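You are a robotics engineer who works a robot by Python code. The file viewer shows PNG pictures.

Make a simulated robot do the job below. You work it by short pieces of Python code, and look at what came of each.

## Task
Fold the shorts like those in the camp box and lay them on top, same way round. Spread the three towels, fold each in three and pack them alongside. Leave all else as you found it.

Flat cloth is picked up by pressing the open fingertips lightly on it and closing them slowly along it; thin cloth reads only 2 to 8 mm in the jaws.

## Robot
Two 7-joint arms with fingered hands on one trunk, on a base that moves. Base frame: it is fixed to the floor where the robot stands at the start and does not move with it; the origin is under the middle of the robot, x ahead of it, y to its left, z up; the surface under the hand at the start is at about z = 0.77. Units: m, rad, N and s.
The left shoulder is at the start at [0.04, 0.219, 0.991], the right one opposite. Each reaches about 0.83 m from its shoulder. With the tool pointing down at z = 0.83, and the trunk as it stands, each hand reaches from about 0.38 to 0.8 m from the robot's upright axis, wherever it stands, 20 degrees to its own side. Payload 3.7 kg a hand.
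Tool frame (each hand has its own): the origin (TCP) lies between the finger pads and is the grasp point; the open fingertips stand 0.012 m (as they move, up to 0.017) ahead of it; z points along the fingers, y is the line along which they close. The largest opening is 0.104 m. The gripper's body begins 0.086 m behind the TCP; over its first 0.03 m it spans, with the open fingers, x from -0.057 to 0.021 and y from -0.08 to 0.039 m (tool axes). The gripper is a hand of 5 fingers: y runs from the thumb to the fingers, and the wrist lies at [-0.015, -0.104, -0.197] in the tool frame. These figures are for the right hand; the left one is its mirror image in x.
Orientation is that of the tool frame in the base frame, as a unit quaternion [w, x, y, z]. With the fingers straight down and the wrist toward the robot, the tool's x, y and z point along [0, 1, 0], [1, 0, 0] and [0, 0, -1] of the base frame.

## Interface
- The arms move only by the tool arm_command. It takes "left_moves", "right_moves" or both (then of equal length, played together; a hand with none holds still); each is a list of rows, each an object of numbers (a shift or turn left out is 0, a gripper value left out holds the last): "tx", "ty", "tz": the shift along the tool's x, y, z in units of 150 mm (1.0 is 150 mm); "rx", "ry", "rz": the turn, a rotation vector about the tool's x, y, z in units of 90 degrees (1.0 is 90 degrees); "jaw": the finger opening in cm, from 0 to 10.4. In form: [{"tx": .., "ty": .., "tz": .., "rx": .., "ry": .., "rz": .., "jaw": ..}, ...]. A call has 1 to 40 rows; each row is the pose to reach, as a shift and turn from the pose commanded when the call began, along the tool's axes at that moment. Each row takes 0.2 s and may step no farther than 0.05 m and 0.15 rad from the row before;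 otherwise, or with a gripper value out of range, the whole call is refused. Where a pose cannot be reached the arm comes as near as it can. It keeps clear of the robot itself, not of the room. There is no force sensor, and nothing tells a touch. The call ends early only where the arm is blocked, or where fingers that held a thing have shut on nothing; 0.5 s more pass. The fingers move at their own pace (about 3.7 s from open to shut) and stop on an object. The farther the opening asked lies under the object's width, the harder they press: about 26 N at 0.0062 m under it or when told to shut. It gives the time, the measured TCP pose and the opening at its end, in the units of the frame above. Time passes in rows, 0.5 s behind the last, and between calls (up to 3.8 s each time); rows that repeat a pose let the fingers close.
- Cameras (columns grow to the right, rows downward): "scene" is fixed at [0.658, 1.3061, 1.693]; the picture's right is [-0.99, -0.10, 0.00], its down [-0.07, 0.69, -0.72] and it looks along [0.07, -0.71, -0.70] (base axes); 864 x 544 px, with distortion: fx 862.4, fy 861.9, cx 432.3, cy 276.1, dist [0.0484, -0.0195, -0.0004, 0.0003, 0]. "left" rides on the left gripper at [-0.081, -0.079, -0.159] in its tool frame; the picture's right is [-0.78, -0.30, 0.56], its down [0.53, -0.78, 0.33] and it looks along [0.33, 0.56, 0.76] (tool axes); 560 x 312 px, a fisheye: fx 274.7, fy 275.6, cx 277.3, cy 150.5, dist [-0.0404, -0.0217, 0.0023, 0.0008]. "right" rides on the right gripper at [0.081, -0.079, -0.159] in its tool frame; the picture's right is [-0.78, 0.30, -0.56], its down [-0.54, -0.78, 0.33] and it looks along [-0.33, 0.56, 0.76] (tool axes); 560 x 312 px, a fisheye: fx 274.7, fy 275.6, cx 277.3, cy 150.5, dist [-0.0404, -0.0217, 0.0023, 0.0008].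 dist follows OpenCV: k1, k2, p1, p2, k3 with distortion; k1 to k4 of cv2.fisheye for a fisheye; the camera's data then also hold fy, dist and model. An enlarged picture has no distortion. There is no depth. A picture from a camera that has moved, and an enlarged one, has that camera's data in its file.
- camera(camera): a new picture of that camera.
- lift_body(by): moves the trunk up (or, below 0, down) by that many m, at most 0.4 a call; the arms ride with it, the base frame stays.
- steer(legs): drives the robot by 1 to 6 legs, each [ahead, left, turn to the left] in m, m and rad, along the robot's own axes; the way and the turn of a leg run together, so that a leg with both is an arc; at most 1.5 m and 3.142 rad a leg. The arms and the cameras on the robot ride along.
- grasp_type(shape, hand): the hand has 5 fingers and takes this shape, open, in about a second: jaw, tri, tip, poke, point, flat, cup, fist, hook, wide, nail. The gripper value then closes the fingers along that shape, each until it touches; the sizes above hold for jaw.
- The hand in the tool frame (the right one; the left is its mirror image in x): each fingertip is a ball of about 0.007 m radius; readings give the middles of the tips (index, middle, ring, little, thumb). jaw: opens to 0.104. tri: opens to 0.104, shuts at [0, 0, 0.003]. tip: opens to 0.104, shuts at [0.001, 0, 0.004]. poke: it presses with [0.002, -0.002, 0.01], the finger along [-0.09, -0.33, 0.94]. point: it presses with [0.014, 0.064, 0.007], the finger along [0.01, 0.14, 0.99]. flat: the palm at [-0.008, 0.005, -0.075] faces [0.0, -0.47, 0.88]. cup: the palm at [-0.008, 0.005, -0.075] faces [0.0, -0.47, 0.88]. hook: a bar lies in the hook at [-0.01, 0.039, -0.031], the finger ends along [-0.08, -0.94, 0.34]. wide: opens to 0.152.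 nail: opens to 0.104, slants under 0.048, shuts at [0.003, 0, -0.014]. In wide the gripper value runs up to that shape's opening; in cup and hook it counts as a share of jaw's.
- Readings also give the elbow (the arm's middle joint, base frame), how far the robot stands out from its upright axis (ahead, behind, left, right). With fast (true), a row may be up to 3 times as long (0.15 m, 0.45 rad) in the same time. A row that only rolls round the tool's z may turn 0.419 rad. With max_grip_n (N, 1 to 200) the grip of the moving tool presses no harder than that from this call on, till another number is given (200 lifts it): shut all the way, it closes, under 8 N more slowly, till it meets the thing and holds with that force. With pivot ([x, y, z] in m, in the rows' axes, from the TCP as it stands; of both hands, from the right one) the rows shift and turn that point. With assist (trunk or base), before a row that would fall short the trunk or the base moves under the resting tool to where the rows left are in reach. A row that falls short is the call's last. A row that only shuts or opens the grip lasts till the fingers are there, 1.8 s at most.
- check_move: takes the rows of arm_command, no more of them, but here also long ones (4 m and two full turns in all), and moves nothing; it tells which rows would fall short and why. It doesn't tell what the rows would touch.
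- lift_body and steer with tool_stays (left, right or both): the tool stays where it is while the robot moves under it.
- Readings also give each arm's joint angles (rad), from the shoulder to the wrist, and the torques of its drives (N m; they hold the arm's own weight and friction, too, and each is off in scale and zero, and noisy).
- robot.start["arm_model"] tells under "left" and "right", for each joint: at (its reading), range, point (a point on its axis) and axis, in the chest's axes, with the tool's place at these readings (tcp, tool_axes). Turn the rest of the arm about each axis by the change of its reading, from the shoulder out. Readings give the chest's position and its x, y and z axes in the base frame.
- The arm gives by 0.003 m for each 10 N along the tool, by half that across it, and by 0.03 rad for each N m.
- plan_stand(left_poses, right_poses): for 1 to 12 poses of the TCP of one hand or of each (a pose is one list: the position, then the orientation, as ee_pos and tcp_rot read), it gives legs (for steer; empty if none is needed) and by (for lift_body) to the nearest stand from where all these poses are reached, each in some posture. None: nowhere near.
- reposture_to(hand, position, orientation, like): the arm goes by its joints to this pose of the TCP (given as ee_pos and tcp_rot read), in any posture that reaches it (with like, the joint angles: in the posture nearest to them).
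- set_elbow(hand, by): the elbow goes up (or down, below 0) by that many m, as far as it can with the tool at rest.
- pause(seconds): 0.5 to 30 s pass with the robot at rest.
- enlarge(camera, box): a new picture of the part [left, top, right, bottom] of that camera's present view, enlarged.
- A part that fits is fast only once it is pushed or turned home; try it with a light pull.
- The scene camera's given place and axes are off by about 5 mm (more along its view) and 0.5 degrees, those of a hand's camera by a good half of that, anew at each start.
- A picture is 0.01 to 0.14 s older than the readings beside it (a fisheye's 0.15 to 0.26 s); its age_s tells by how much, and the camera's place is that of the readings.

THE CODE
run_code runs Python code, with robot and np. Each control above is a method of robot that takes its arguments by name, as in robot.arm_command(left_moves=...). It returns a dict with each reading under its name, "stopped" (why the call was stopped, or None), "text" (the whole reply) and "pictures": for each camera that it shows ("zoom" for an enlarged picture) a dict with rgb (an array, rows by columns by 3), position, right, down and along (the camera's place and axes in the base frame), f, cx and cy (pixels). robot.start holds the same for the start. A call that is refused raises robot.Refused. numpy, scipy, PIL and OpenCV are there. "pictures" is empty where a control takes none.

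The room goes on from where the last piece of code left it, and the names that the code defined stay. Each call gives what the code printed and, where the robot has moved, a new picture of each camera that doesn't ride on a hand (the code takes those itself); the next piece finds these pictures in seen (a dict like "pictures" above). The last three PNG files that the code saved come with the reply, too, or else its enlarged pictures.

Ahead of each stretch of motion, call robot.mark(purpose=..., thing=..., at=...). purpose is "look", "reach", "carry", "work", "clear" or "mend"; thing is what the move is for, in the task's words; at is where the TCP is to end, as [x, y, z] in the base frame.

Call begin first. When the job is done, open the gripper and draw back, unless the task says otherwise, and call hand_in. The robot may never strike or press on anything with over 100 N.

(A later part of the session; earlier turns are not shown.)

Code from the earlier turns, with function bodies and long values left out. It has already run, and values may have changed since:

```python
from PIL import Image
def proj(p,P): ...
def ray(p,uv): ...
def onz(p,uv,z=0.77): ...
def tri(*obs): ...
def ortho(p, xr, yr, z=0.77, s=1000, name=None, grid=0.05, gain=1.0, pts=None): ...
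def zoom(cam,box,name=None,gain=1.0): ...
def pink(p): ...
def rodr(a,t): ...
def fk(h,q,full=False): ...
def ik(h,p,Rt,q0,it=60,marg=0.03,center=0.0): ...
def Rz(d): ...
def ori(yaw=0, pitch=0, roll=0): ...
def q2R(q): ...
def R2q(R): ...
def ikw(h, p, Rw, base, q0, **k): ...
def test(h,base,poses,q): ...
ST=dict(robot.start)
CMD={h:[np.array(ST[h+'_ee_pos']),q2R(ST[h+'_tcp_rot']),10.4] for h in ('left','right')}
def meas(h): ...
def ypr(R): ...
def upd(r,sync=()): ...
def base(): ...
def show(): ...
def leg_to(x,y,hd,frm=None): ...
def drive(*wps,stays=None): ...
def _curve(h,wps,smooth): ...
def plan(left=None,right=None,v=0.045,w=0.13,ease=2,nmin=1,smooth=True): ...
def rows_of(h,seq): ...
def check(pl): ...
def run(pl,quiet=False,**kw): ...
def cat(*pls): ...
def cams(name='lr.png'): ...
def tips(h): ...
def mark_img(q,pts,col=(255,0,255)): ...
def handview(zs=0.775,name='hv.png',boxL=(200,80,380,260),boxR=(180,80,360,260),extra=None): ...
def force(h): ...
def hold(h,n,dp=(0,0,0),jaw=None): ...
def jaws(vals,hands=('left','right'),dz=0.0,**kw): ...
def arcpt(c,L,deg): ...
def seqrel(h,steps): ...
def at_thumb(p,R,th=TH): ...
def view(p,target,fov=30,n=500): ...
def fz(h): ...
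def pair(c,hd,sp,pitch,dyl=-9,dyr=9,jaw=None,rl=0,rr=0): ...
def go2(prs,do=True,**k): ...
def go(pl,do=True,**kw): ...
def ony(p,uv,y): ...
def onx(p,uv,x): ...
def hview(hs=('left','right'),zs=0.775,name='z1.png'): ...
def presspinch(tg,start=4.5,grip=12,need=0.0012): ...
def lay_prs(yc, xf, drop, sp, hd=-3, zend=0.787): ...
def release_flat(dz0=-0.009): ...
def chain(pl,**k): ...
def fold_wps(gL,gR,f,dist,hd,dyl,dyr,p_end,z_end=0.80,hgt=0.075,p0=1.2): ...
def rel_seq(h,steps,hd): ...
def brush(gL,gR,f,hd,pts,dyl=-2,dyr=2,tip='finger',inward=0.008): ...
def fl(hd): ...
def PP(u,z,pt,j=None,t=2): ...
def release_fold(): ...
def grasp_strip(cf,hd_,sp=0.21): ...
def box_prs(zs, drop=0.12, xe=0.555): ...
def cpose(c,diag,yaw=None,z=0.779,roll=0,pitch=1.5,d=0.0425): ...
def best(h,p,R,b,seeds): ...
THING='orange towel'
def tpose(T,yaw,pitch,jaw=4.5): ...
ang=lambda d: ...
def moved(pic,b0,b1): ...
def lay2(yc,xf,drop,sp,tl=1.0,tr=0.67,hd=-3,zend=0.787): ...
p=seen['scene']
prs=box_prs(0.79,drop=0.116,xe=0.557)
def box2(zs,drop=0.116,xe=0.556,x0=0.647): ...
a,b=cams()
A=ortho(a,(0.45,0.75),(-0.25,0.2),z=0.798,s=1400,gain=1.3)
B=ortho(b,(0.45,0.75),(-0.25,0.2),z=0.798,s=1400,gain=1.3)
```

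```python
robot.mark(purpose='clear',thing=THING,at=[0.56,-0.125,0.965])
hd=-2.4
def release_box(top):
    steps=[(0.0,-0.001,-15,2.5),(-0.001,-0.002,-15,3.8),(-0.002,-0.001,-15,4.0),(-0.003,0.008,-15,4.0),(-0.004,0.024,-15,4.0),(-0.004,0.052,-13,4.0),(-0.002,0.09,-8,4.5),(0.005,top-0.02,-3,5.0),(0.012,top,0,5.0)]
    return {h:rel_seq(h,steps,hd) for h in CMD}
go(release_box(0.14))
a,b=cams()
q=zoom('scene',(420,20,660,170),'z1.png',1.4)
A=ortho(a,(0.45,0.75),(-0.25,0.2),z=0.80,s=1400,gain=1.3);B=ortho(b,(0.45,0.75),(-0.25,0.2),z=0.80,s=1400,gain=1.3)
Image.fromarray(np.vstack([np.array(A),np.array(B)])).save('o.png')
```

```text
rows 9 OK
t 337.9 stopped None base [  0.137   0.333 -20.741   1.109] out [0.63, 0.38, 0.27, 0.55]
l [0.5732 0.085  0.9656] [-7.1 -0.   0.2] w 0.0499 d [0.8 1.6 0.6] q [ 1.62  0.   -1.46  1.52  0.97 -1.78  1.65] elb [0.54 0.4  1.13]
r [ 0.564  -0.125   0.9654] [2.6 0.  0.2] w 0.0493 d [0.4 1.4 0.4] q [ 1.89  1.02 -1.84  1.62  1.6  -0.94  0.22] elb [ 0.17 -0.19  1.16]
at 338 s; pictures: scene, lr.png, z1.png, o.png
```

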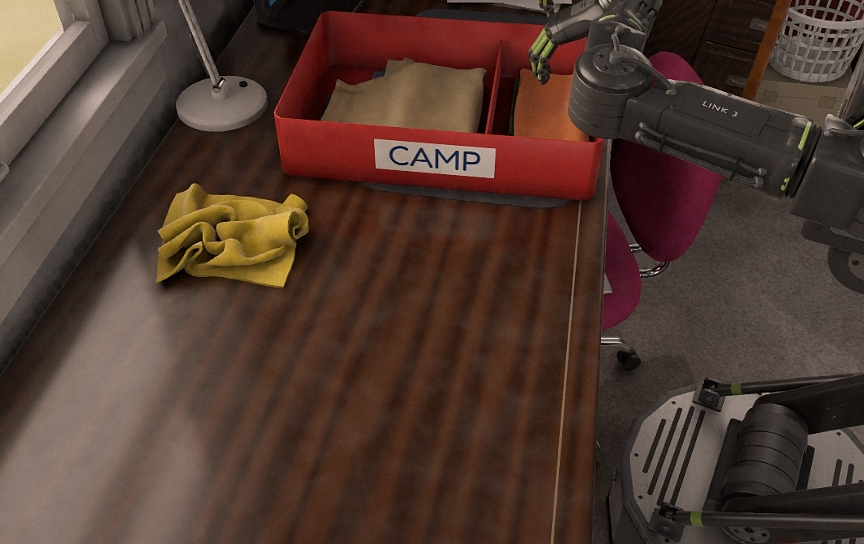

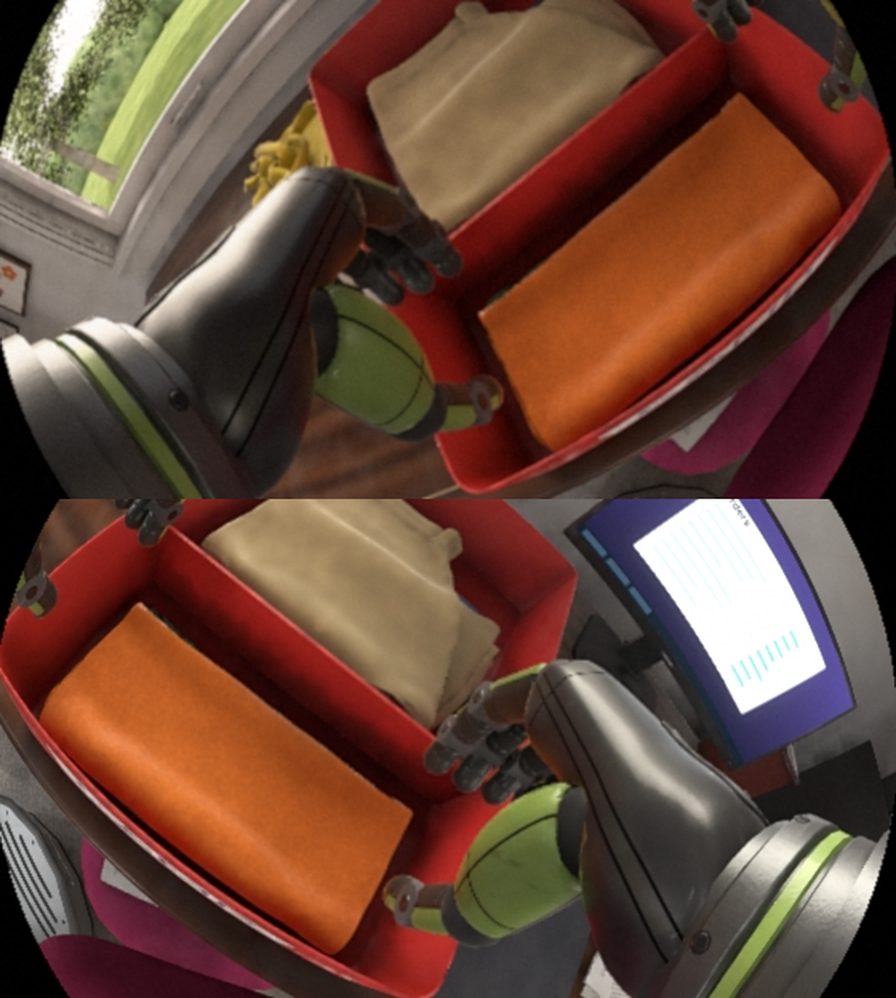

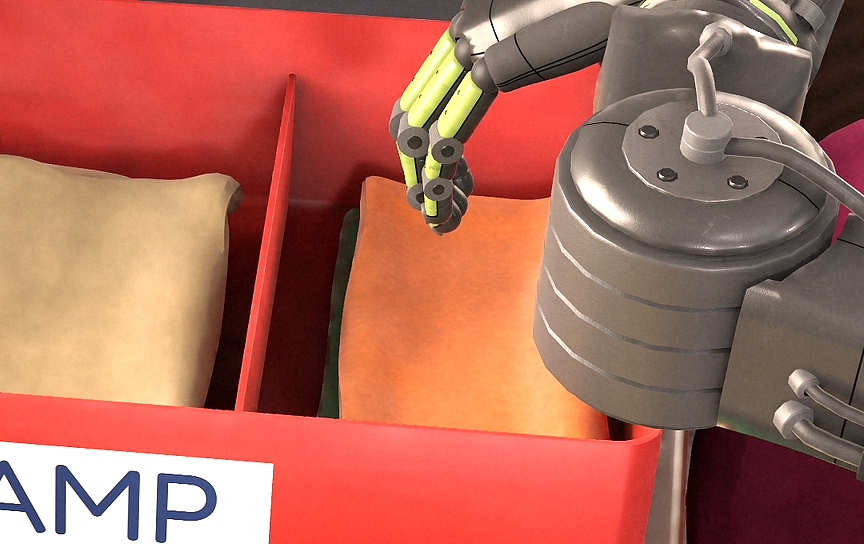

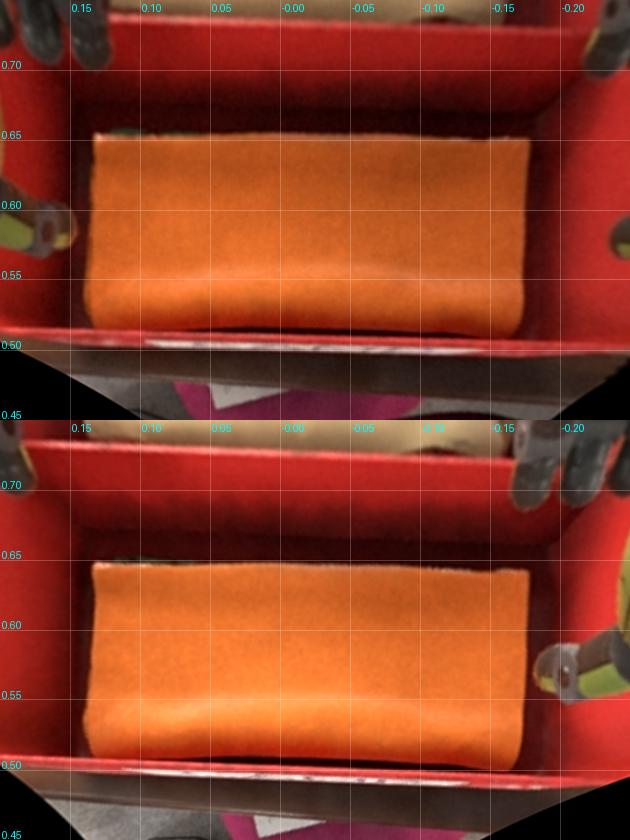

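```python
qy=zoom('scene',(140,170,330,300),'z1.png',1.25)
ortho(qy,(0.94,1.24),(0.17,0.47),z=0.774,s=2400,name='o.png',gain=1.25)
qR=np.array(ST['right_joint angles']);qL=np.array(ST['left_joint angles'])
for b_ in [(0.25,0.64,15,1.10),(0.25,0.64,20,1.10),(0.25,0.64,25,1.10),(0.25,0.64,30,1.10),(0.25,0.60,20,1.10),(0.25,0.68,25,1.10)]:
    s=''
    for yw in (-47,-35):
        o=best('right',*cpose((0.975,0.413),-47,yw),b_,[qR]); s+=' R%d e%.3f a%.2f'%(yw,o[2],o[3])+str(np.round(o[1],2))
    print(b_,s)
```

```text
(0.25, 0.64, 15, 1.1)  R-47 e0.000 a0.00[ 1.45  0.54 -1.88  0.69  1.09 -1.1   1.49] R-35 e0.000 a0.00[ 1.46  0.61 -1.88  0.78  1.08 -0.98  1.34]
(0.25, 0.64, 20, 1.1)  R-47 e0.000 a0.00[ 1.47  0.73 -1.9   0.86  1.05 -1.13  1.57] R-35 e0.000 a0.00[ 1.48  0.79 -1.9   0.94  1.04 -1.    1.42]
(0.25, 0.64, 25, 1.1)  R-47 e0.000 a0.00[ 1.49  0.89 -1.92  1.    1.03 -1.14  1.63] R-35 e0.000 a0.00[ 1.49  0.95 -1.92  1.06  1.01 -1.01  1.48]
(0.25, 0.64, 30, 1.1)  R-47 e0.000 a0.00[ 1.51  1.05 -1.95  1.11  1.01 -1.15  1.68] R-35 e0.000 a0.00[ 1.51  1.1  -1.94  1.16  0.98 -1.02  1.52]
(0.25, 0.6, 20, 1.1)  R-47 e0.000 a0.00[ 1.47  0.65 -1.89  0.85  1.05 -1.17  1.62] R-35 e0.000 a0.00[ 1.48  0.71 -1.9   0.93  1.03 -1.04  1.48]
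(0.25, 0.68, 25, 1.1)  R-47 e0.000 a0.00[ 1.49  0.96 -1.93  0.99  1.04 -1.09  1.57] R-35 e0.000 a0.00[ 1.49  1.01 -1.92  1.04  1.03 -0.95  1.41]
at 338 s; pictures: z1.png, o.png
```

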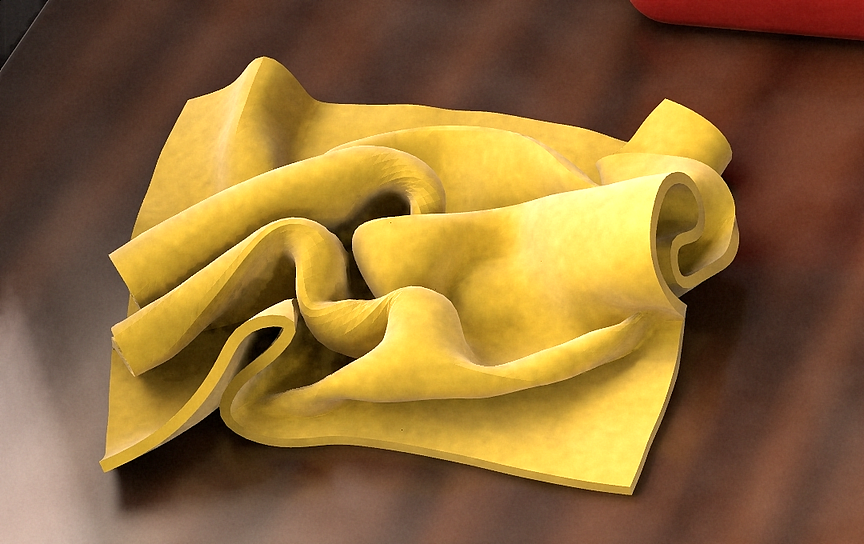

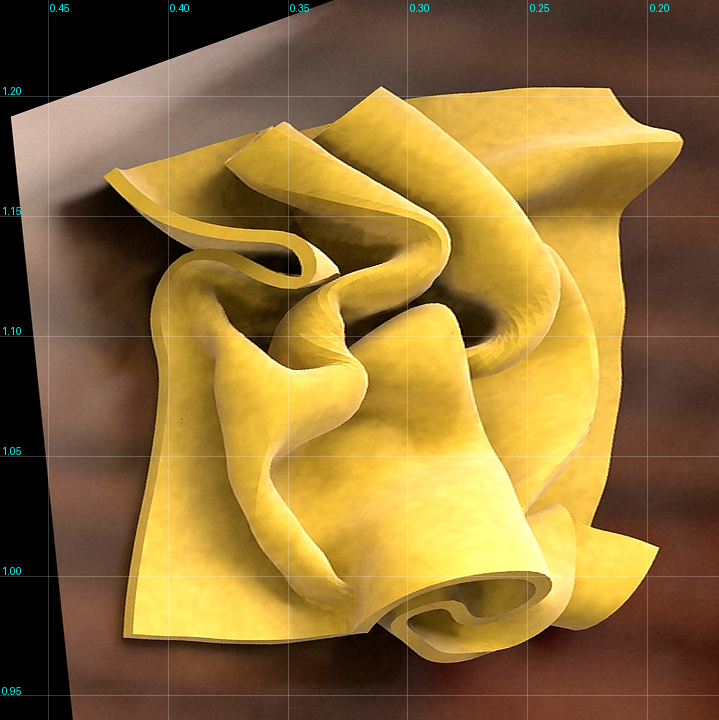

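```python
C_=onz(qy,(633,488),0.774); print(C_,ST['left_fingertips'][4])
TH=np.array(ST['left_fingertips'][4]); TH[0]=0
Tc=np.array([C_[0]+0.013,C_[1]-0.013,0.777])
for b_ in [(0.25,0.60,-30,1.108),(0.25,0.57,-30,1.108),(0.25,0.60,-35,1.108),(0.25,0.57,-35,1.108),(0.25,0.63,-35,1.108)]:
    print(b_)
    ps=[('C',)+tpose(Tc,-40,30)[:2],('mid',)+tpose((0.8,0.44,0.777),-60,28)[:2],('end',)+tpose((0.61,0.48,0.777),-80,26)[:2],('D',)+cpose((0.87,0.55),-125)]
    test('left',b_,ps,qL)
    test('right',b_,[('C',)+cpose((0.60,0.49),-45)],qR)
```

```text
[0.9745 0.4152 0.774 ] [-0.0004, -0.0333, 0.0032]
(0.25, 0.6, -30, 1.108)
l C err 0.000 0.00 [ 1.24  0.43 -1.62  0.81  0.24 -0.23  1.32] elbow [0.69 0.73 1.01]
l mid err 0.000 0.00 [ 1.12  0.83 -1.58  1.7   0.09 -0.4   1.27] elbow [0.68 0.86 1.01]
l end err 0.000 0.00 [ 1.    0.99 -1.65  2.22 -0.01 -0.48  1.14] elbow [0.66 0.91 1.  ]
l D err 0.000 0.00 [ 1.63  0.49 -2.41  0.85 -0.16  1.12  1.26] elbow [0.71 0.74 1.11]
r C err 0.000 0.00 [ 1.41 -0.03 -1.88  1.78  0.79 -1.68  2.16] elbow [0.46 0.26 1.05]
(0.25, 0.57, -30, 1.108)
l C err 0.000 0.00 [ 1.23  0.53 -1.6   0.92  0.2  -0.24  1.35] elbow [0.7  0.73 1.01]
l mid err 0.000 0.00 [ 1.1   0.92 -1.57  1.76  0.07 -0.37  1.28] elbow [0.67 0.85 1.02]
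l end err 0.000 0.00 [ 0.96  1.09 -1.64  2.27 -0.05 -0.42  1.15] elbow [0.64 0.91 1.01]
l D err 0.000 0.00 [ 1.66  0.57 -2.42  0.92 -0.18  1.11  1.23] elbow [0.71 0.74 1.12]
r C err 0.000 0.00 [ 1.4  -0.12 -1.88  1.73  0.81 -1.71  2.19] elbow [0.47 0.25 1.05]
(0.25, 0.6, -35, 1.108)
l C err 0.000 0.00 [ 1.22  0.59 -1.59  0.97  0.14 -0.29  1.42] elbow [0.71 0.74 1.01]
l mid err 0.000 0.00 [ 1.09  0.96 -1.56  1.78  0.01 -0.43  1.37] elbow [0.69 0.86 1.02]
l end err 0.000 0.00 [ 0.94  1.09 -1.62  2.28 -0.12 -0.51  1.23] elbow [0.67 0.9  1.01]
l D err 0.000 0.00 [ 1.68  0.65 -2.42  0.99 -0.2   1.06  1.28] elbow [0.72 0.75 1.12]
r C err 0.000 0.00 [ 1.41 -0.11 -1.88  1.71  0.78 -1.65  2.1 ] elbow [0.44 0.26 1.05]
(0.25, 0.57, -35, 1.108)
l C err 0.000 0.00 [ 1.2   0.69 -1.58  1.06  0.11 -0.29  1.44] elbow [0.71 0.74 1.02]
l mid err 0.000 0.00 [ 1.06  1.04 -1.55  1.83 -0.03 -0.39  1.39] elbow [0.68 0.85 1.02]
l end err 0.000 0.00 [ 0.88  1.2  -1.6   2.32 -0.18 -0.44  1.26] elbow [0.66 0.9  1.02]
l D err 0.000 0.00 [ 1.7   0.73 -2.43  1.05 -0.24  1.06  1.26] elbow [0.72 0.75 1.13]
r C err 0.000 0.00 [ 1.4  -0.2  -1.88  1.67  0.8  -1.68  2.13] elbow [0.45 0.26 1.05]
(0.25, 0.63, -35, 1.108)
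l C err 0.000 0.00 [ 1.23  0.49 -1.6   0.85  0.18 -0.28  1.39] elbow [0.71 0.74 1.01]
l mid err 0.000 0.00 [ 1.11  0.87 -1.57  1.72  0.04 -0.46  1.35] elbow [0.7  0.86 1.01]
l end err 0.000 0.00 [ 0.98  0.99 -1.63  2.22 -0.06 -0.55  1.22] elbow [0.68 0.9  1.  ]
l D err 0.000 0.00 [ 1.65  0.57 -2.42  0.92 -0.17  1.07  1.3 ] elbow [0.72 0.76 1.12]
r C err 0.000 0.00 [ 1.42 -0.03 -1.88  1.75  0.76 -1.61  2.07] elbow [0.43 0.27 1.06]
at 338 s; pictures: none, as the robot has not moved
```

```python
THING='yellow towel'
pc,Rc,_=tpose(Tc,-22,26,5.0)
robot.mark(purpose='reach',thing=THING,at=pc.tolist())
r=drive((0.246,0.60,-30)); show()
pl=plan(left=[tpose(Tc+[-0.16,-0.02,0.14],-19,12,5.0),tpose(Tc+[-0.02,0,0.06],-22,24,5.0),tpose(Tc+[0,0,0.024],-22,26,5.0)],v=[0.045,0.04,0.022],ease=1)
go(pl)
qs=hview(('left',),0.775)
a,b=cams()
print(tips('left'))
```

```text
t 340.4 stopped None base [  0.246   0.587 -29.908   1.109] out [0.63, 0.38, 0.27, 0.55]
l [0.6343 0.2691 0.9661] [-16.8  -0.2  -0. ] w 0.0499 d [0. 0. 0.] q [ 1.62  0.   -1.45  1.52  0.97 -1.78  1.65] elb [0.65 0.58 1.13]
r [0.5904 0.0644 0.9657] [-7.  -0.   0.2] w 0.0493 d [0. 0. 0.] q [ 1.89  1.02 -1.84  1.63  1.6  -0.94  0.22] elb [0.19 0.07 1.16]
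rows 13 OK
t 343.5 stopped None base [  0.247   0.587 -29.908   1.109] out [0.81, 0.38, 0.39, 0.55]
l [1.0136 0.3919 0.8183] [-22.1  26.1   0. ] w 0.0499 d [-0.3  0.4 -0.2] q [ 1.29  0.42 -1.58  0.93  0.31 -0.66  1.37] elb [0.69 0.71 1.03]
r [0.5898 0.0639 0.9658] [-7.  -0.   0.2] w 0.0493 d [-0.6 -0.5  0.1] q [ 1.89  1.02 -1.84  1.63  1.6  -0.94  0.22] elb [0.19 0.07 1.16]
[[1.0395 0.3746 0.8293]
 [1.046  0.3905 0.8285]
 [1.0508 0.4065 0.8332]
 [1.0541 0.422  0.8445]
 [0.987  0.4023 0.8008]]
at 343 s; pictures: scene, z1.png, lr.png
```

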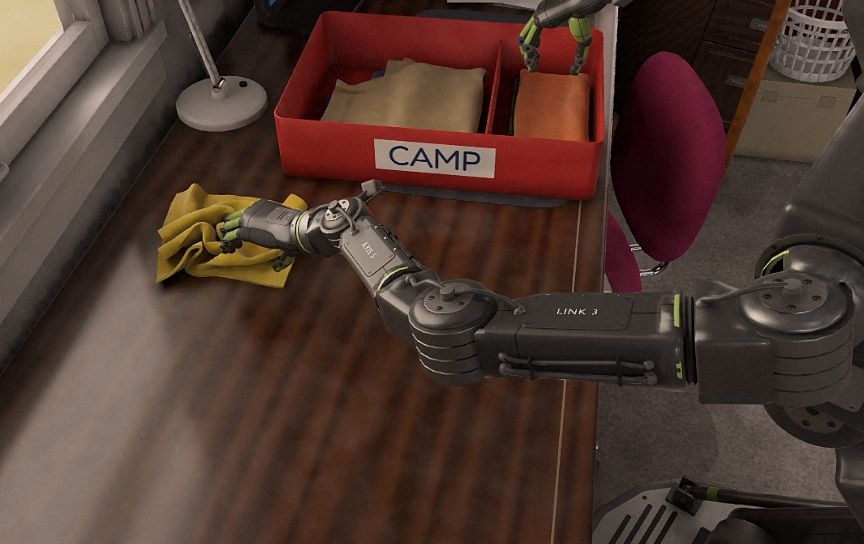

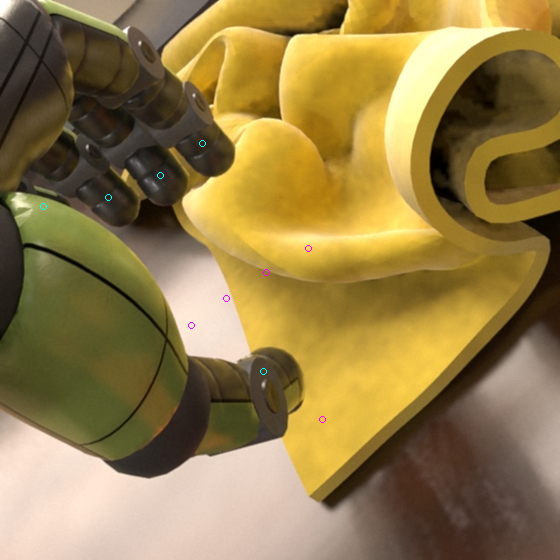

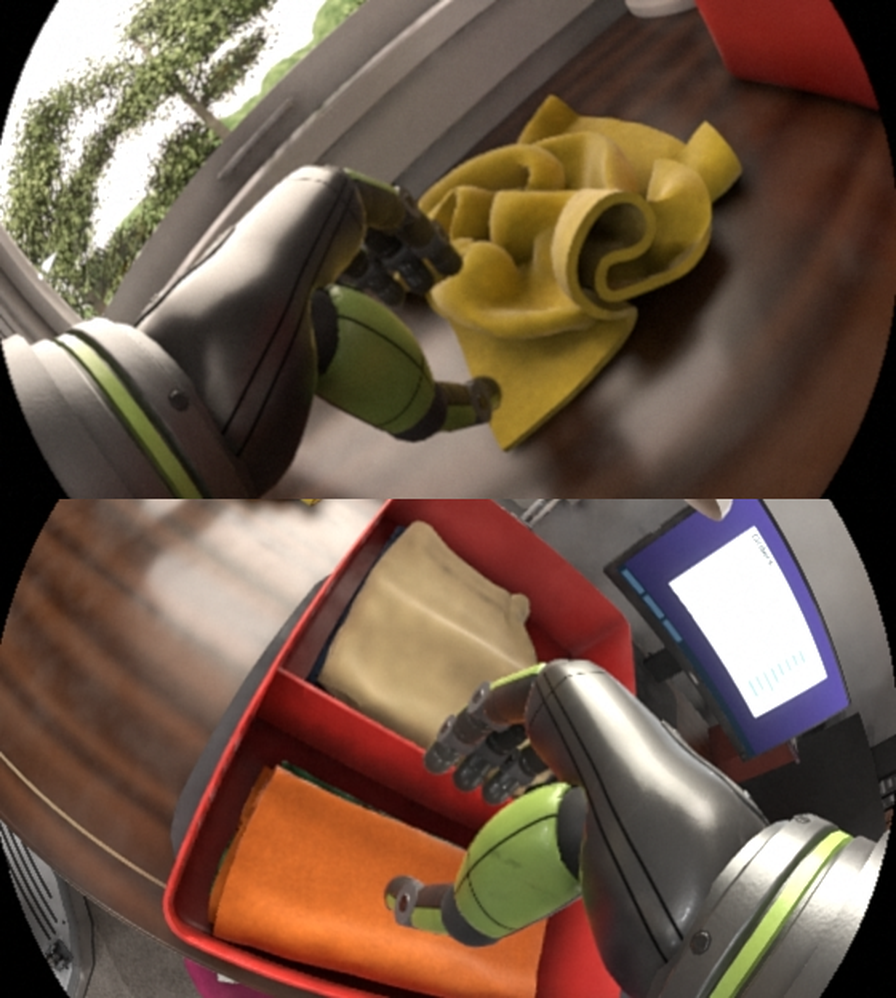

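```python
Tc=np.array([0.986,0.403,0.7772])
robot.mark(purpose='work',thing=THING,at=tpose((0.615,0.48,0.7775),-62,26)[0].tolist())
go(plan(left=[tpose(Tc,-22,26,5.0)],v=0.012,ease=0))
give=meas('left')[0][2]-CMD['left'][0][2]; print('give',give,tips('left')[4])
if give>0.0015:
    zz=0.7772+max(0,give-0.003)
    pl=plan(left=[tpose((0.80,0.44,zz),-40,26,5.0),tpose((0.615,0.48,zz),-62,26,5.0)],v=0.03,ease=2)
    go(pl); print(tips('left')[4])
a,b=cams()
q=zoom('scene',(200,160,600,412),'z1.png',1.25)
```

```text
rows 2 OK
t 344.4 stopped None base [  0.246   0.587 -29.908   1.109] out [0.81, 0.38, 0.38, 0.55]
l [1.0122 0.3921 0.7971] [-22.1  26.   -0.1] w 0.0493 d [-0.2 -0.2  2.4] q [ 1.25  0.4  -1.57  0.88  0.26 -0.62  1.4 ] elb [0.69 0.7  1.02]
r [0.5893 0.064  0.9661] [-7.  -0.   0.2] w 0.0493 d [-1.1 -0.4  0.4] q [ 1.89  1.02 -1.84  1.63  1.6  -0.93  0.22] elb [0.19 0.07 1.16]
give 0.0024260998637664066 [0.9878 0.4032 0.781 ]
rows 15 OK
t 347.9 stopped None base [  0.246   0.588 -29.908   1.11 ] out [0.63, 0.38, 0.53, 0.55]
l [0.629  0.4544 0.7978] [-62.2  26.2   0.1] w 0.05 d [ 0.6 -0.4  3.1] q [ 1.03  0.95 -1.75  2.32 -0.24 -0.89  1.47] elb [0.66 0.89 1.  ]
r [0.59   0.0642 0.9658] [-7.  -0.   0.2] w 0.0493 d [-0.4 -0.2  0.1] q [ 1.89  1.02 -1.84  1.62  1.61 -0.93  0.22] elb [0.19 0.07 1.16]
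[0.6175 0.4785 0.7816]
at 348 s; pictures: scene, lr.png, z1.png
```

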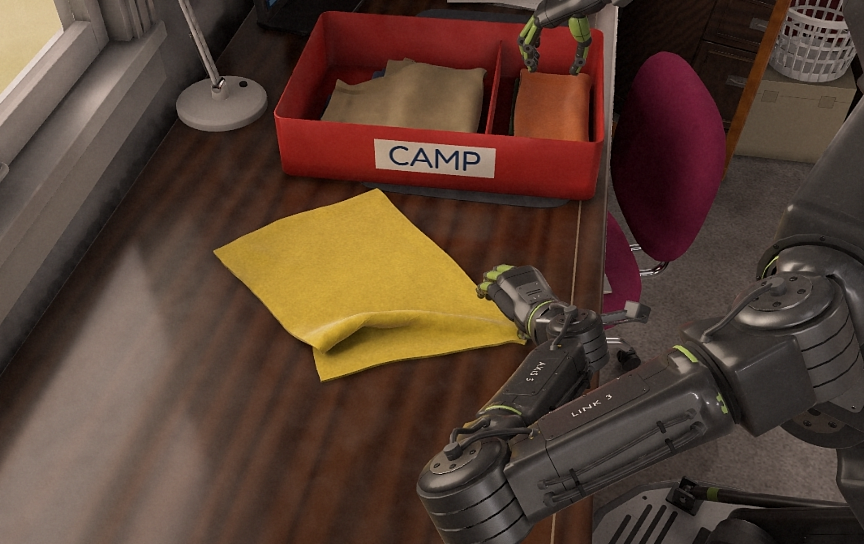

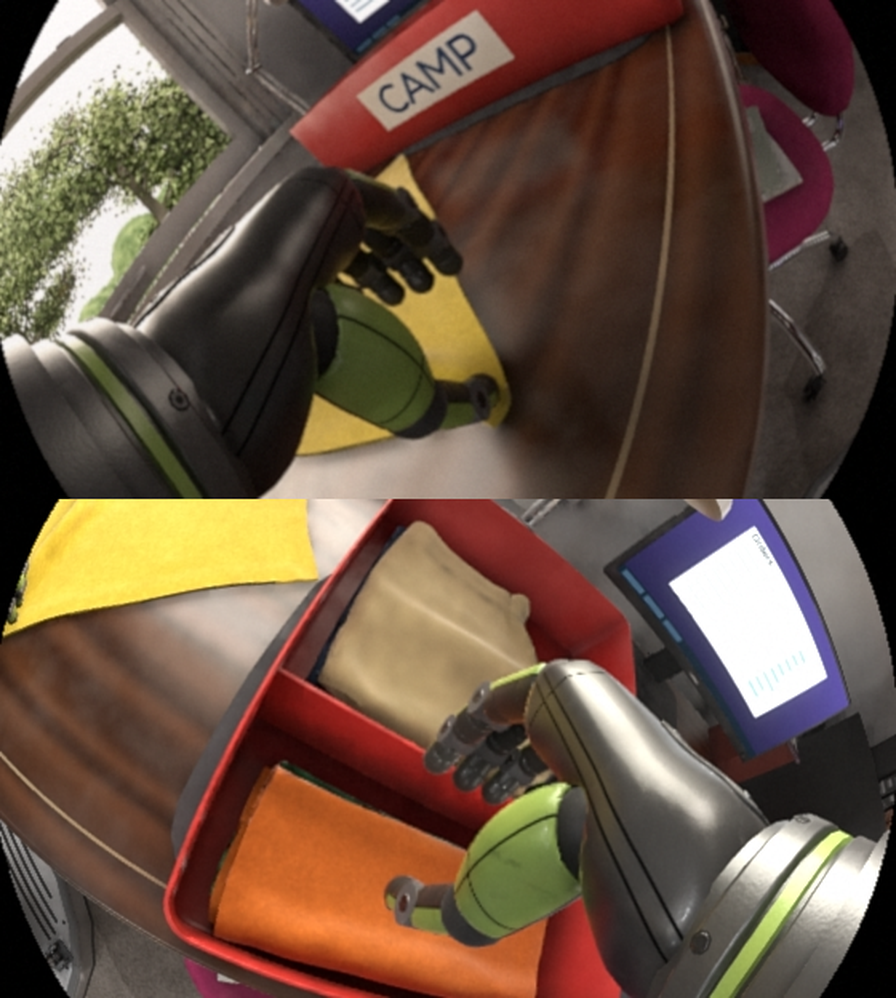

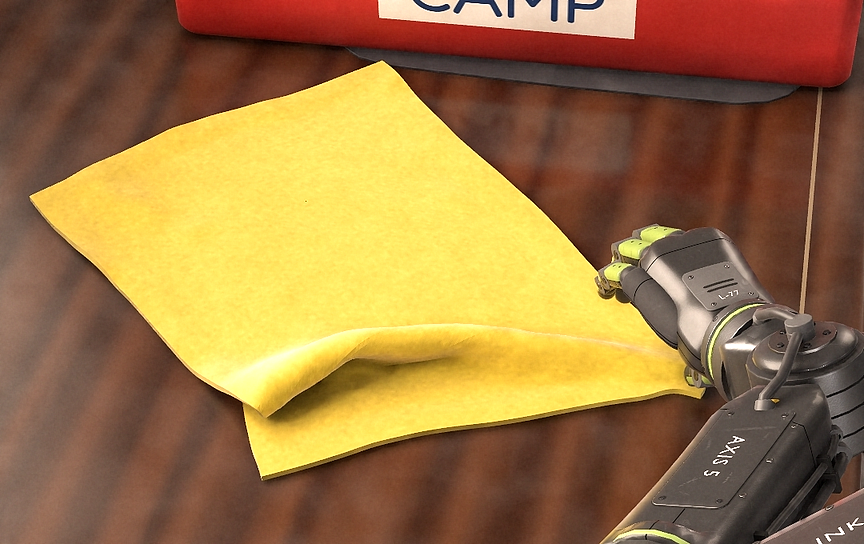

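```python
ortho(q,(0.55,1.15),(0.12,0.72),z=0.773,s=1400,name='o.png',gain=1.1)
Dy=onz(q,(261,474),0.773);Ey=onz(q,(383,61),0.773);Fy=onz(q,(30,196),0.773);Cy=onz(q,(703,395),0.773)
print(Cy,Dy,Ey,Fy)
print('EF',np.linalg.norm(Fy-Ey),ang(Fy-Ey),'CE',np.linalg.norm(Ey-Cy),ang(Ey-Cy),'CD',np.linalg.norm(Dy-Cy),ang(Dy-Cy),'FD',np.linalg.norm(Dy-Fy),ang(Dy-Fy))
print('D flat would be',Cy+Fy-Ey)
```

```text
[0.6091 0.49   0.773 ] [0.8843 0.5846 0.773 ] [0.8692 0.1653 0.773 ] [1.102  0.3473 0.773 ]
EF 0.29549888179282663 38.02312497984884 CE 0.4160448879443422 -51.303585167888606 CD 0.29103035308401676 18.97241700830538 FD 0.3220176354956328 132.5288203931801
D flat would be [0.8419 0.672  0.773 ]
at 348 s; pictures: o.png
```

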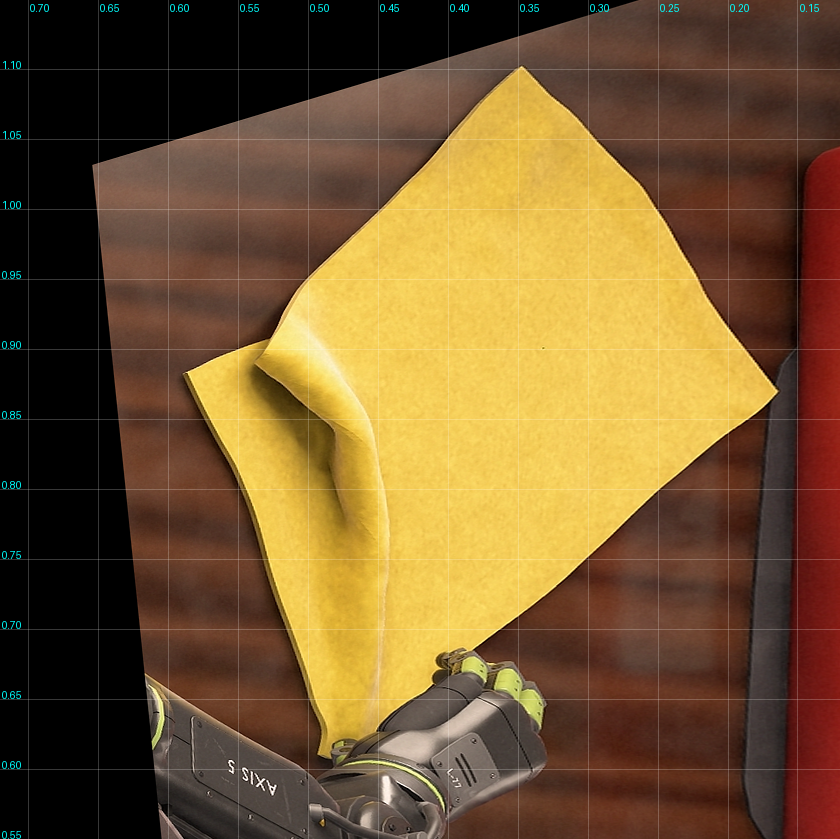

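```python
Td=np.array([0.877,0.569,0.7775]); Te=np.array([0.831,0.668,0.7775])
robot.mark(purpose='reach',thing=THING,at=tpose(Td,-28,26)[0].tolist())
pl=plan(left=[tpose((0.617,0.481,0.797),-62,26,5.0),tpose((0.74,0.53,0.835),-45,26,5.0),tpose(Td+[-0.003,0,0.024],-28,26,5.0),tpose(Td,-28,26,5.0)],v=[0.018,0.045,0.04,0.012],ease=1)
go(pl)
give=meas('left')[0][2]-CMD['left'][0][2]; print('give',give,tips('left')[4])
qs=hview(('left',),0.775,'z2.png')
```

```text
rows 13 OK
t 351.0 stopped None base [  0.246   0.589 -29.908   1.108] out [0.63, 0.38, 0.55, 0.55]
l [0.9018 0.5558 0.7972] [-28.1  26.   -0.1] w 0.0493 d [-0.4  0.2  2.2] q [ 1.15  1.07 -1.61  1.78  0.02 -0.74  1.6 ] elb [0.66 0.91 1.04]
r [0.5898 0.0644 0.9661] [-7.  -0.   0.2] w 0.0493 d [-0.6  0.   0.4] q [ 1.89  1.02 -1.84  1.62  1.61 -0.94  0.22] elb [0.19 0.07 1.16]
give 0.0022260998637664287 [0.8774 0.5687 0.7804]
at 351 s; pictures: scene, z2.png
```

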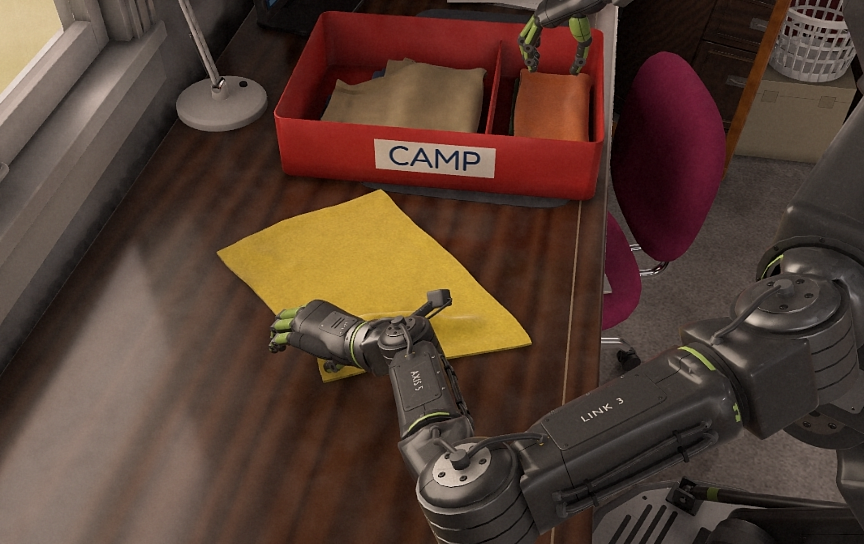

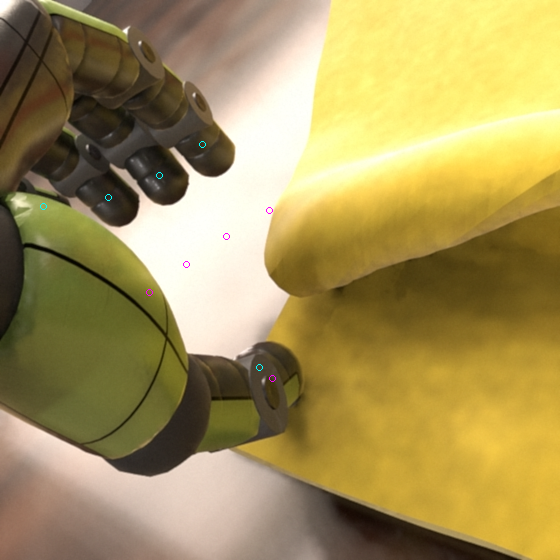

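```python
robot.mark(purpose='work',thing=THING,at=tpose(Te,-22,26)[0].tolist())
go(plan(left=[tpose((0.858,0.62,0.7775),-25,26,5.0),tpose(Te,-22,26,5.0)],v=0.022,ease=1))
a,b=cams()
q=zoom('scene',(180,160,620,440),'z1.png',1.25)
```

```text
rows 6 OK
t 352.7 stopped None base [  0.246   0.588 -29.908   1.109] out [0.63, 0.38, 0.59, 0.55]
l [0.8581 0.6559 0.7981] [-22.3  26.2  -0.2] w 0.0497 d [ 0.7 -1.4  3.1] q [ 1.03  1.35 -1.61  2.03 -0.15 -0.81  1.77] elb [0.61 0.99 1.06]
r [0.5903 0.0646 0.966 ] [-7.  -0.   0.2] w 0.0493 d [-0.1  0.2  0.3] q [ 1.89  1.02 -1.84  1.62  1.61 -0.93  0.22] elb [0.19 0.07 1.16]
at 353 s; pictures: scene, lr.png, z1.png
```

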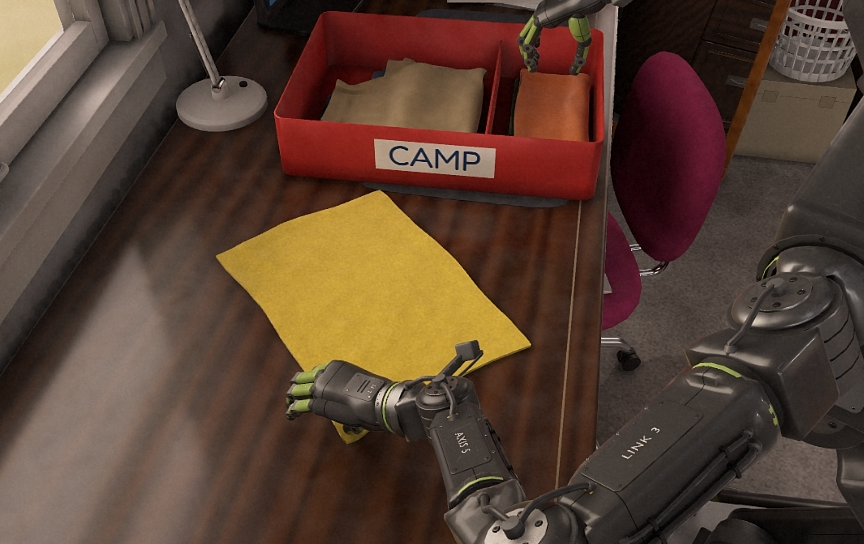

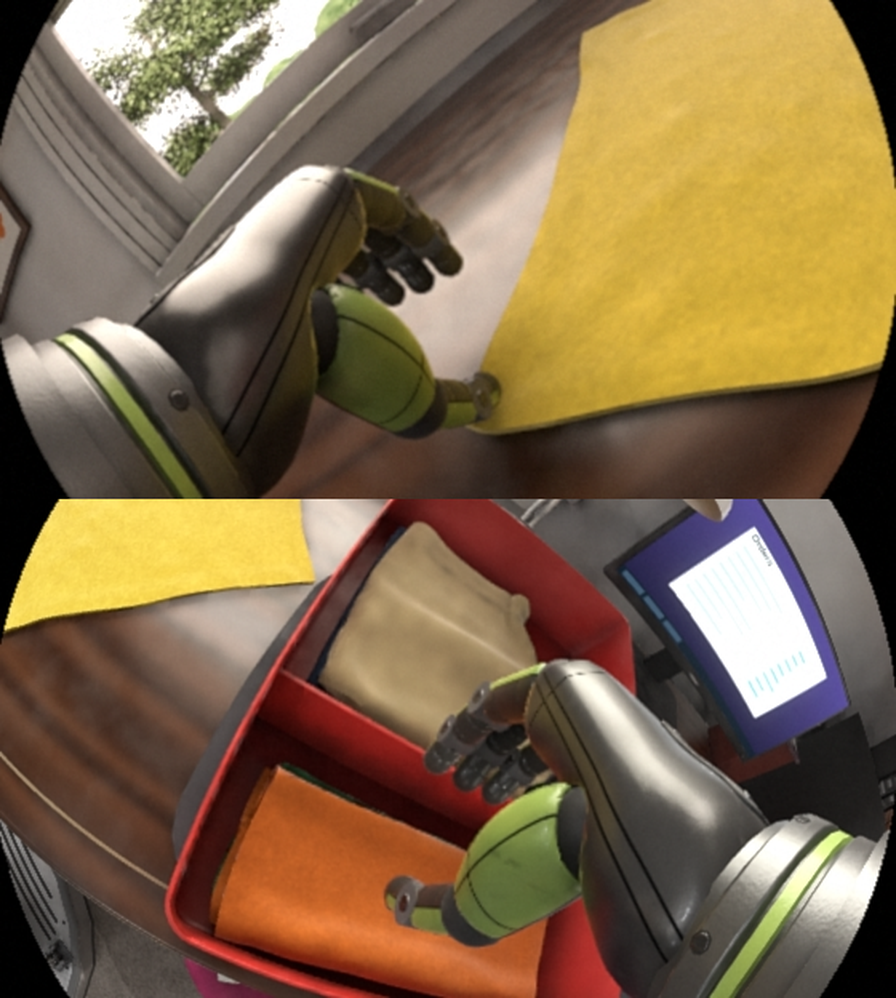

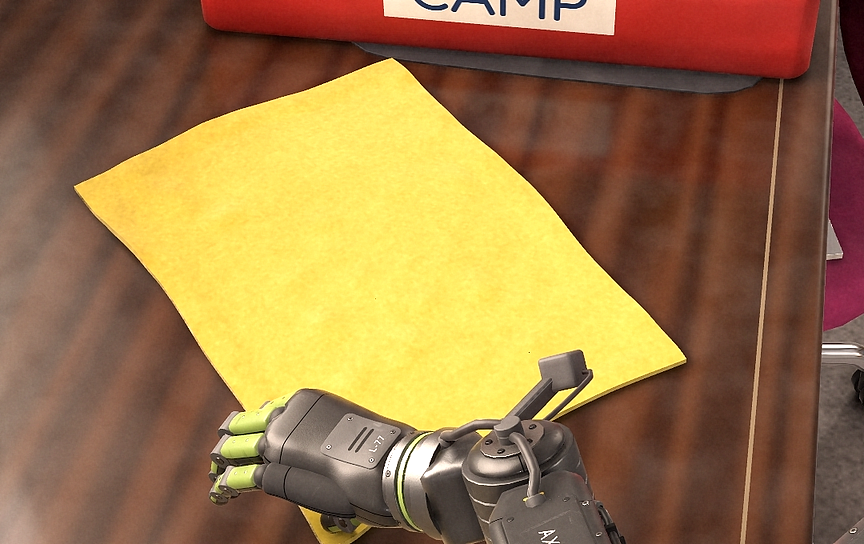

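```python
p=seen['scene']
Cy=onz(q,(686,358),0.773);Ey=onz(q,(393,58),0.773);Fy=onz(q,(74,186),0.773);Dy=onz(p,(346,442),0.773)
print(Cy,Dy,Ey,Fy)
print('EF',np.linalg.norm(Fy-Ey),ang(Fy-Ey),'CE',np.linalg.norm(Ey-Cy),ang(Ey-Cy),'CD',np.linalg.norm(Dy-Cy),ang(Dy-Cy),'DF',np.linalg.norm(Dy-Fy),ang(Fy-Dy))
hd=float((ang(Ey-Cy)+ang(Fy-Dy))/2); f,l=fl(hd)
k=0.278/0.416
eR=Cy+k*(Ey-Cy); eL=Dy+k*(Fy-Dy); c0=(eR+eL)/2; c0[2]=0; sp=0.246
print(hd,eR,eL,c0,ang(eL-eR)-90)
ortho(q,(0.55,1.15),(0.12,0.72),z=0.773,s=1400,name='o.png',gain=1.1,pts=[eR,eL,c0+l*sp/2,c0-l*sp/2])
qR=np.array(ST['right_joint angles']);qL=np.array(ST['left_joint angles'])
seq=[('hov',PP(-0.01,0.87,1.2)),('pinch',PP(0,0.779,1.2)),('top',PP(0,1.055,6)),('back',PP(-0.168,0.907,0)),('end',PP(-0.042,0.802,-12))]
test('left',base(),[(n,x[0][0],x[0][1]) for n,x in seq],qL);test('right',base(),[(n,x[1][0],x[1][1]) for n,x in seq],qR)
```

```text
[0.6017 0.4914 0.773 ] [0.8328 0.681  0.773 ] [0.8639 0.169  0.773 ] [1.0955 0.3579 0.773 ]
EF 0.29882456194174 39.21730573783274 CE 0.4156278321431574 -50.875850693413994 CD 0.2988827464666494 39.359864708960885 DF 0.4163715844253857 -50.883563610639435
-50.87970715202671 [0.7769 0.276  0.773 ] [1.0083 0.4651 0.773 ] [0.8926 0.3705 0.    ] -50.735396922872496
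l hov err 0.000 0.00 [ 1.54  0.52 -1.7   0.77  1.8  -0.79 -0.22] elbow [0.7  0.74 1.1 ]
l pinch err 0.000 0.00 [ 1.33  0.36 -1.53  0.46  1.8  -0.73 -0.46] elbow [0.69 0.69 1.04]
l top err 0.000 0.00 [ 1.77  0.49 -1.5   0.68  1.72 -1.08 -0.22] elbow [0.7  0.73 1.17]
l back err 0.000 0.00 [ 1.58  1.09 -1.61  1.61  1.49 -0.9   0.15] elbow [0.66 0.91 1.11]
l end err 0.000 0.00 [ 1.4   0.4  -1.54  0.54  1.65 -1.   -0.31] elbow [0.7  0.7  1.06]
r hov err 0.000 0.00 [ 1.63 -0.01 -1.85  1.1   1.07 -1.3   1.58] elbow [0.45 0.24 1.12]
r pinch err 0.000 0.00 [ 1.42 -0.05 -1.83  0.94  0.9  -1.2   1.57] elbow [0.46 0.25 1.06]
r top err 0.000 0.00 [ 1.87 -0.01 -1.62  1.03  1.12 -1.52  1.35] elbow [0.44 0.25 1.2 ]
r back err 0.000 0.00 [ 1.7  -0.03 -1.73  1.58  1.1  -1.65  1.95] elbow [0.46 0.25 1.15]
r end err 0.000 0.00 [ 1.46 -0.03 -1.73  0.97  1.12 -1.3   1.44] elbow [0.46 0.25 1.07]
at 353 s; pictures: o.png
```

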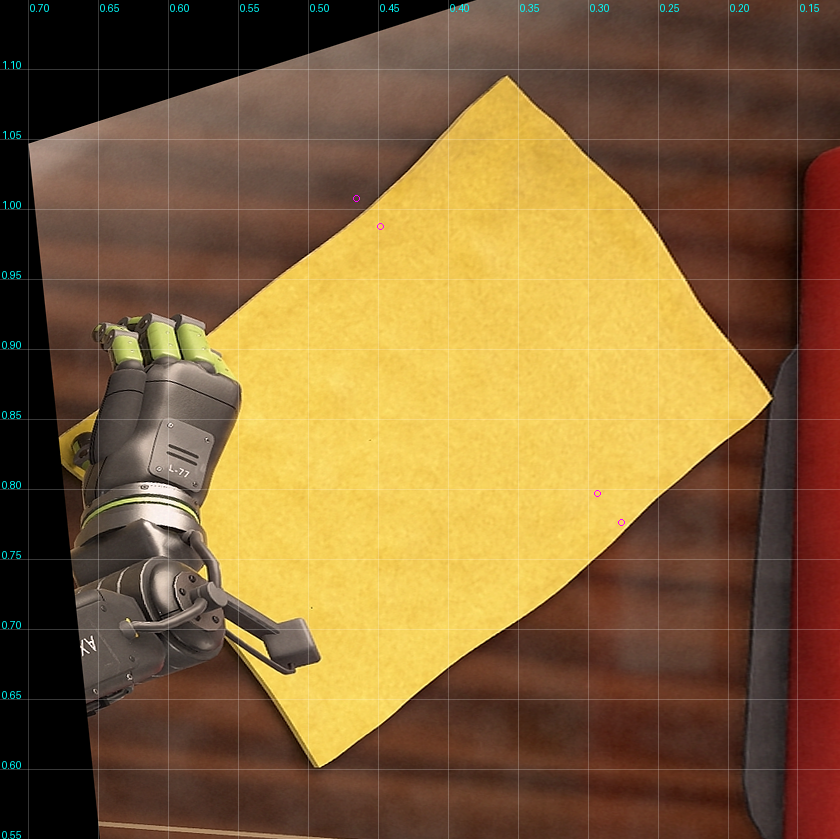

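```python
c0=c0-0.009*l
pr=PP(-0.008,0.86,1.2,5.0)
robot.mark(purpose='reach',thing=THING,at=PP(0,0.779,1.2)[1][0].tolist())
pl=plan(left=[tpose(Te+[0,0,0.02],-22,25,5.0),(np.array([0.90,0.59,0.875]),ori(-35,12),5.0),(np.array([0.95,0.50,0.885]),ori(-47,4),5.0),pr[0]],
        right=[(np.array([0.598,0.08,0.967]),ori(-9,0),5.0),(np.array([0.68,0.20,0.965]),ori(-27,0.5),5.0),(np.array([0.76,0.285,0.925]),ori(-43,1),5.0),pr[1]],v=[0.018,0.045,0.045,0.035],ease=1)
go(pl)
a,b=cams()
p=robot.camera(camera='scene')['pictures']['scene']
pts=[c0+l*sp/2,c0-l*sp/2]
ims=[np.array(ortho(x,(0.57,1.13),(0.13,0.71),z=0.773,s=800,gain=1.0,pts=pts)) for x in (p,a,b)]
Image.fromarray(np.hstack(ims)).save('o.png')
```

```text
rows 11 OK
t 356.1 stopped None base [  0.248   0.589 -29.908   1.11 ] out [0.78, 0.37, 0.42, 0.28]
l [0.9771 0.4486 0.86  ] [-52.5   1.3   0. ] w 0.0506 d [ 1.1 -0.1  0. ] q [ 1.47  0.55 -1.55  0.84  1.6  -0.82 -0.13] elb [0.71 0.75 1.08]
r [0.7856 0.2922 0.8592] [-49.    1.1  -0. ] w 0.0493 d [ 0.4 -1.2 -0.8] q [ 1.67  0.02 -1.93  1.15  1.11 -1.25  1.63] elb [0.45 0.23 1.13]
at 356 s; pictures: scene, lr.png, o.png
```

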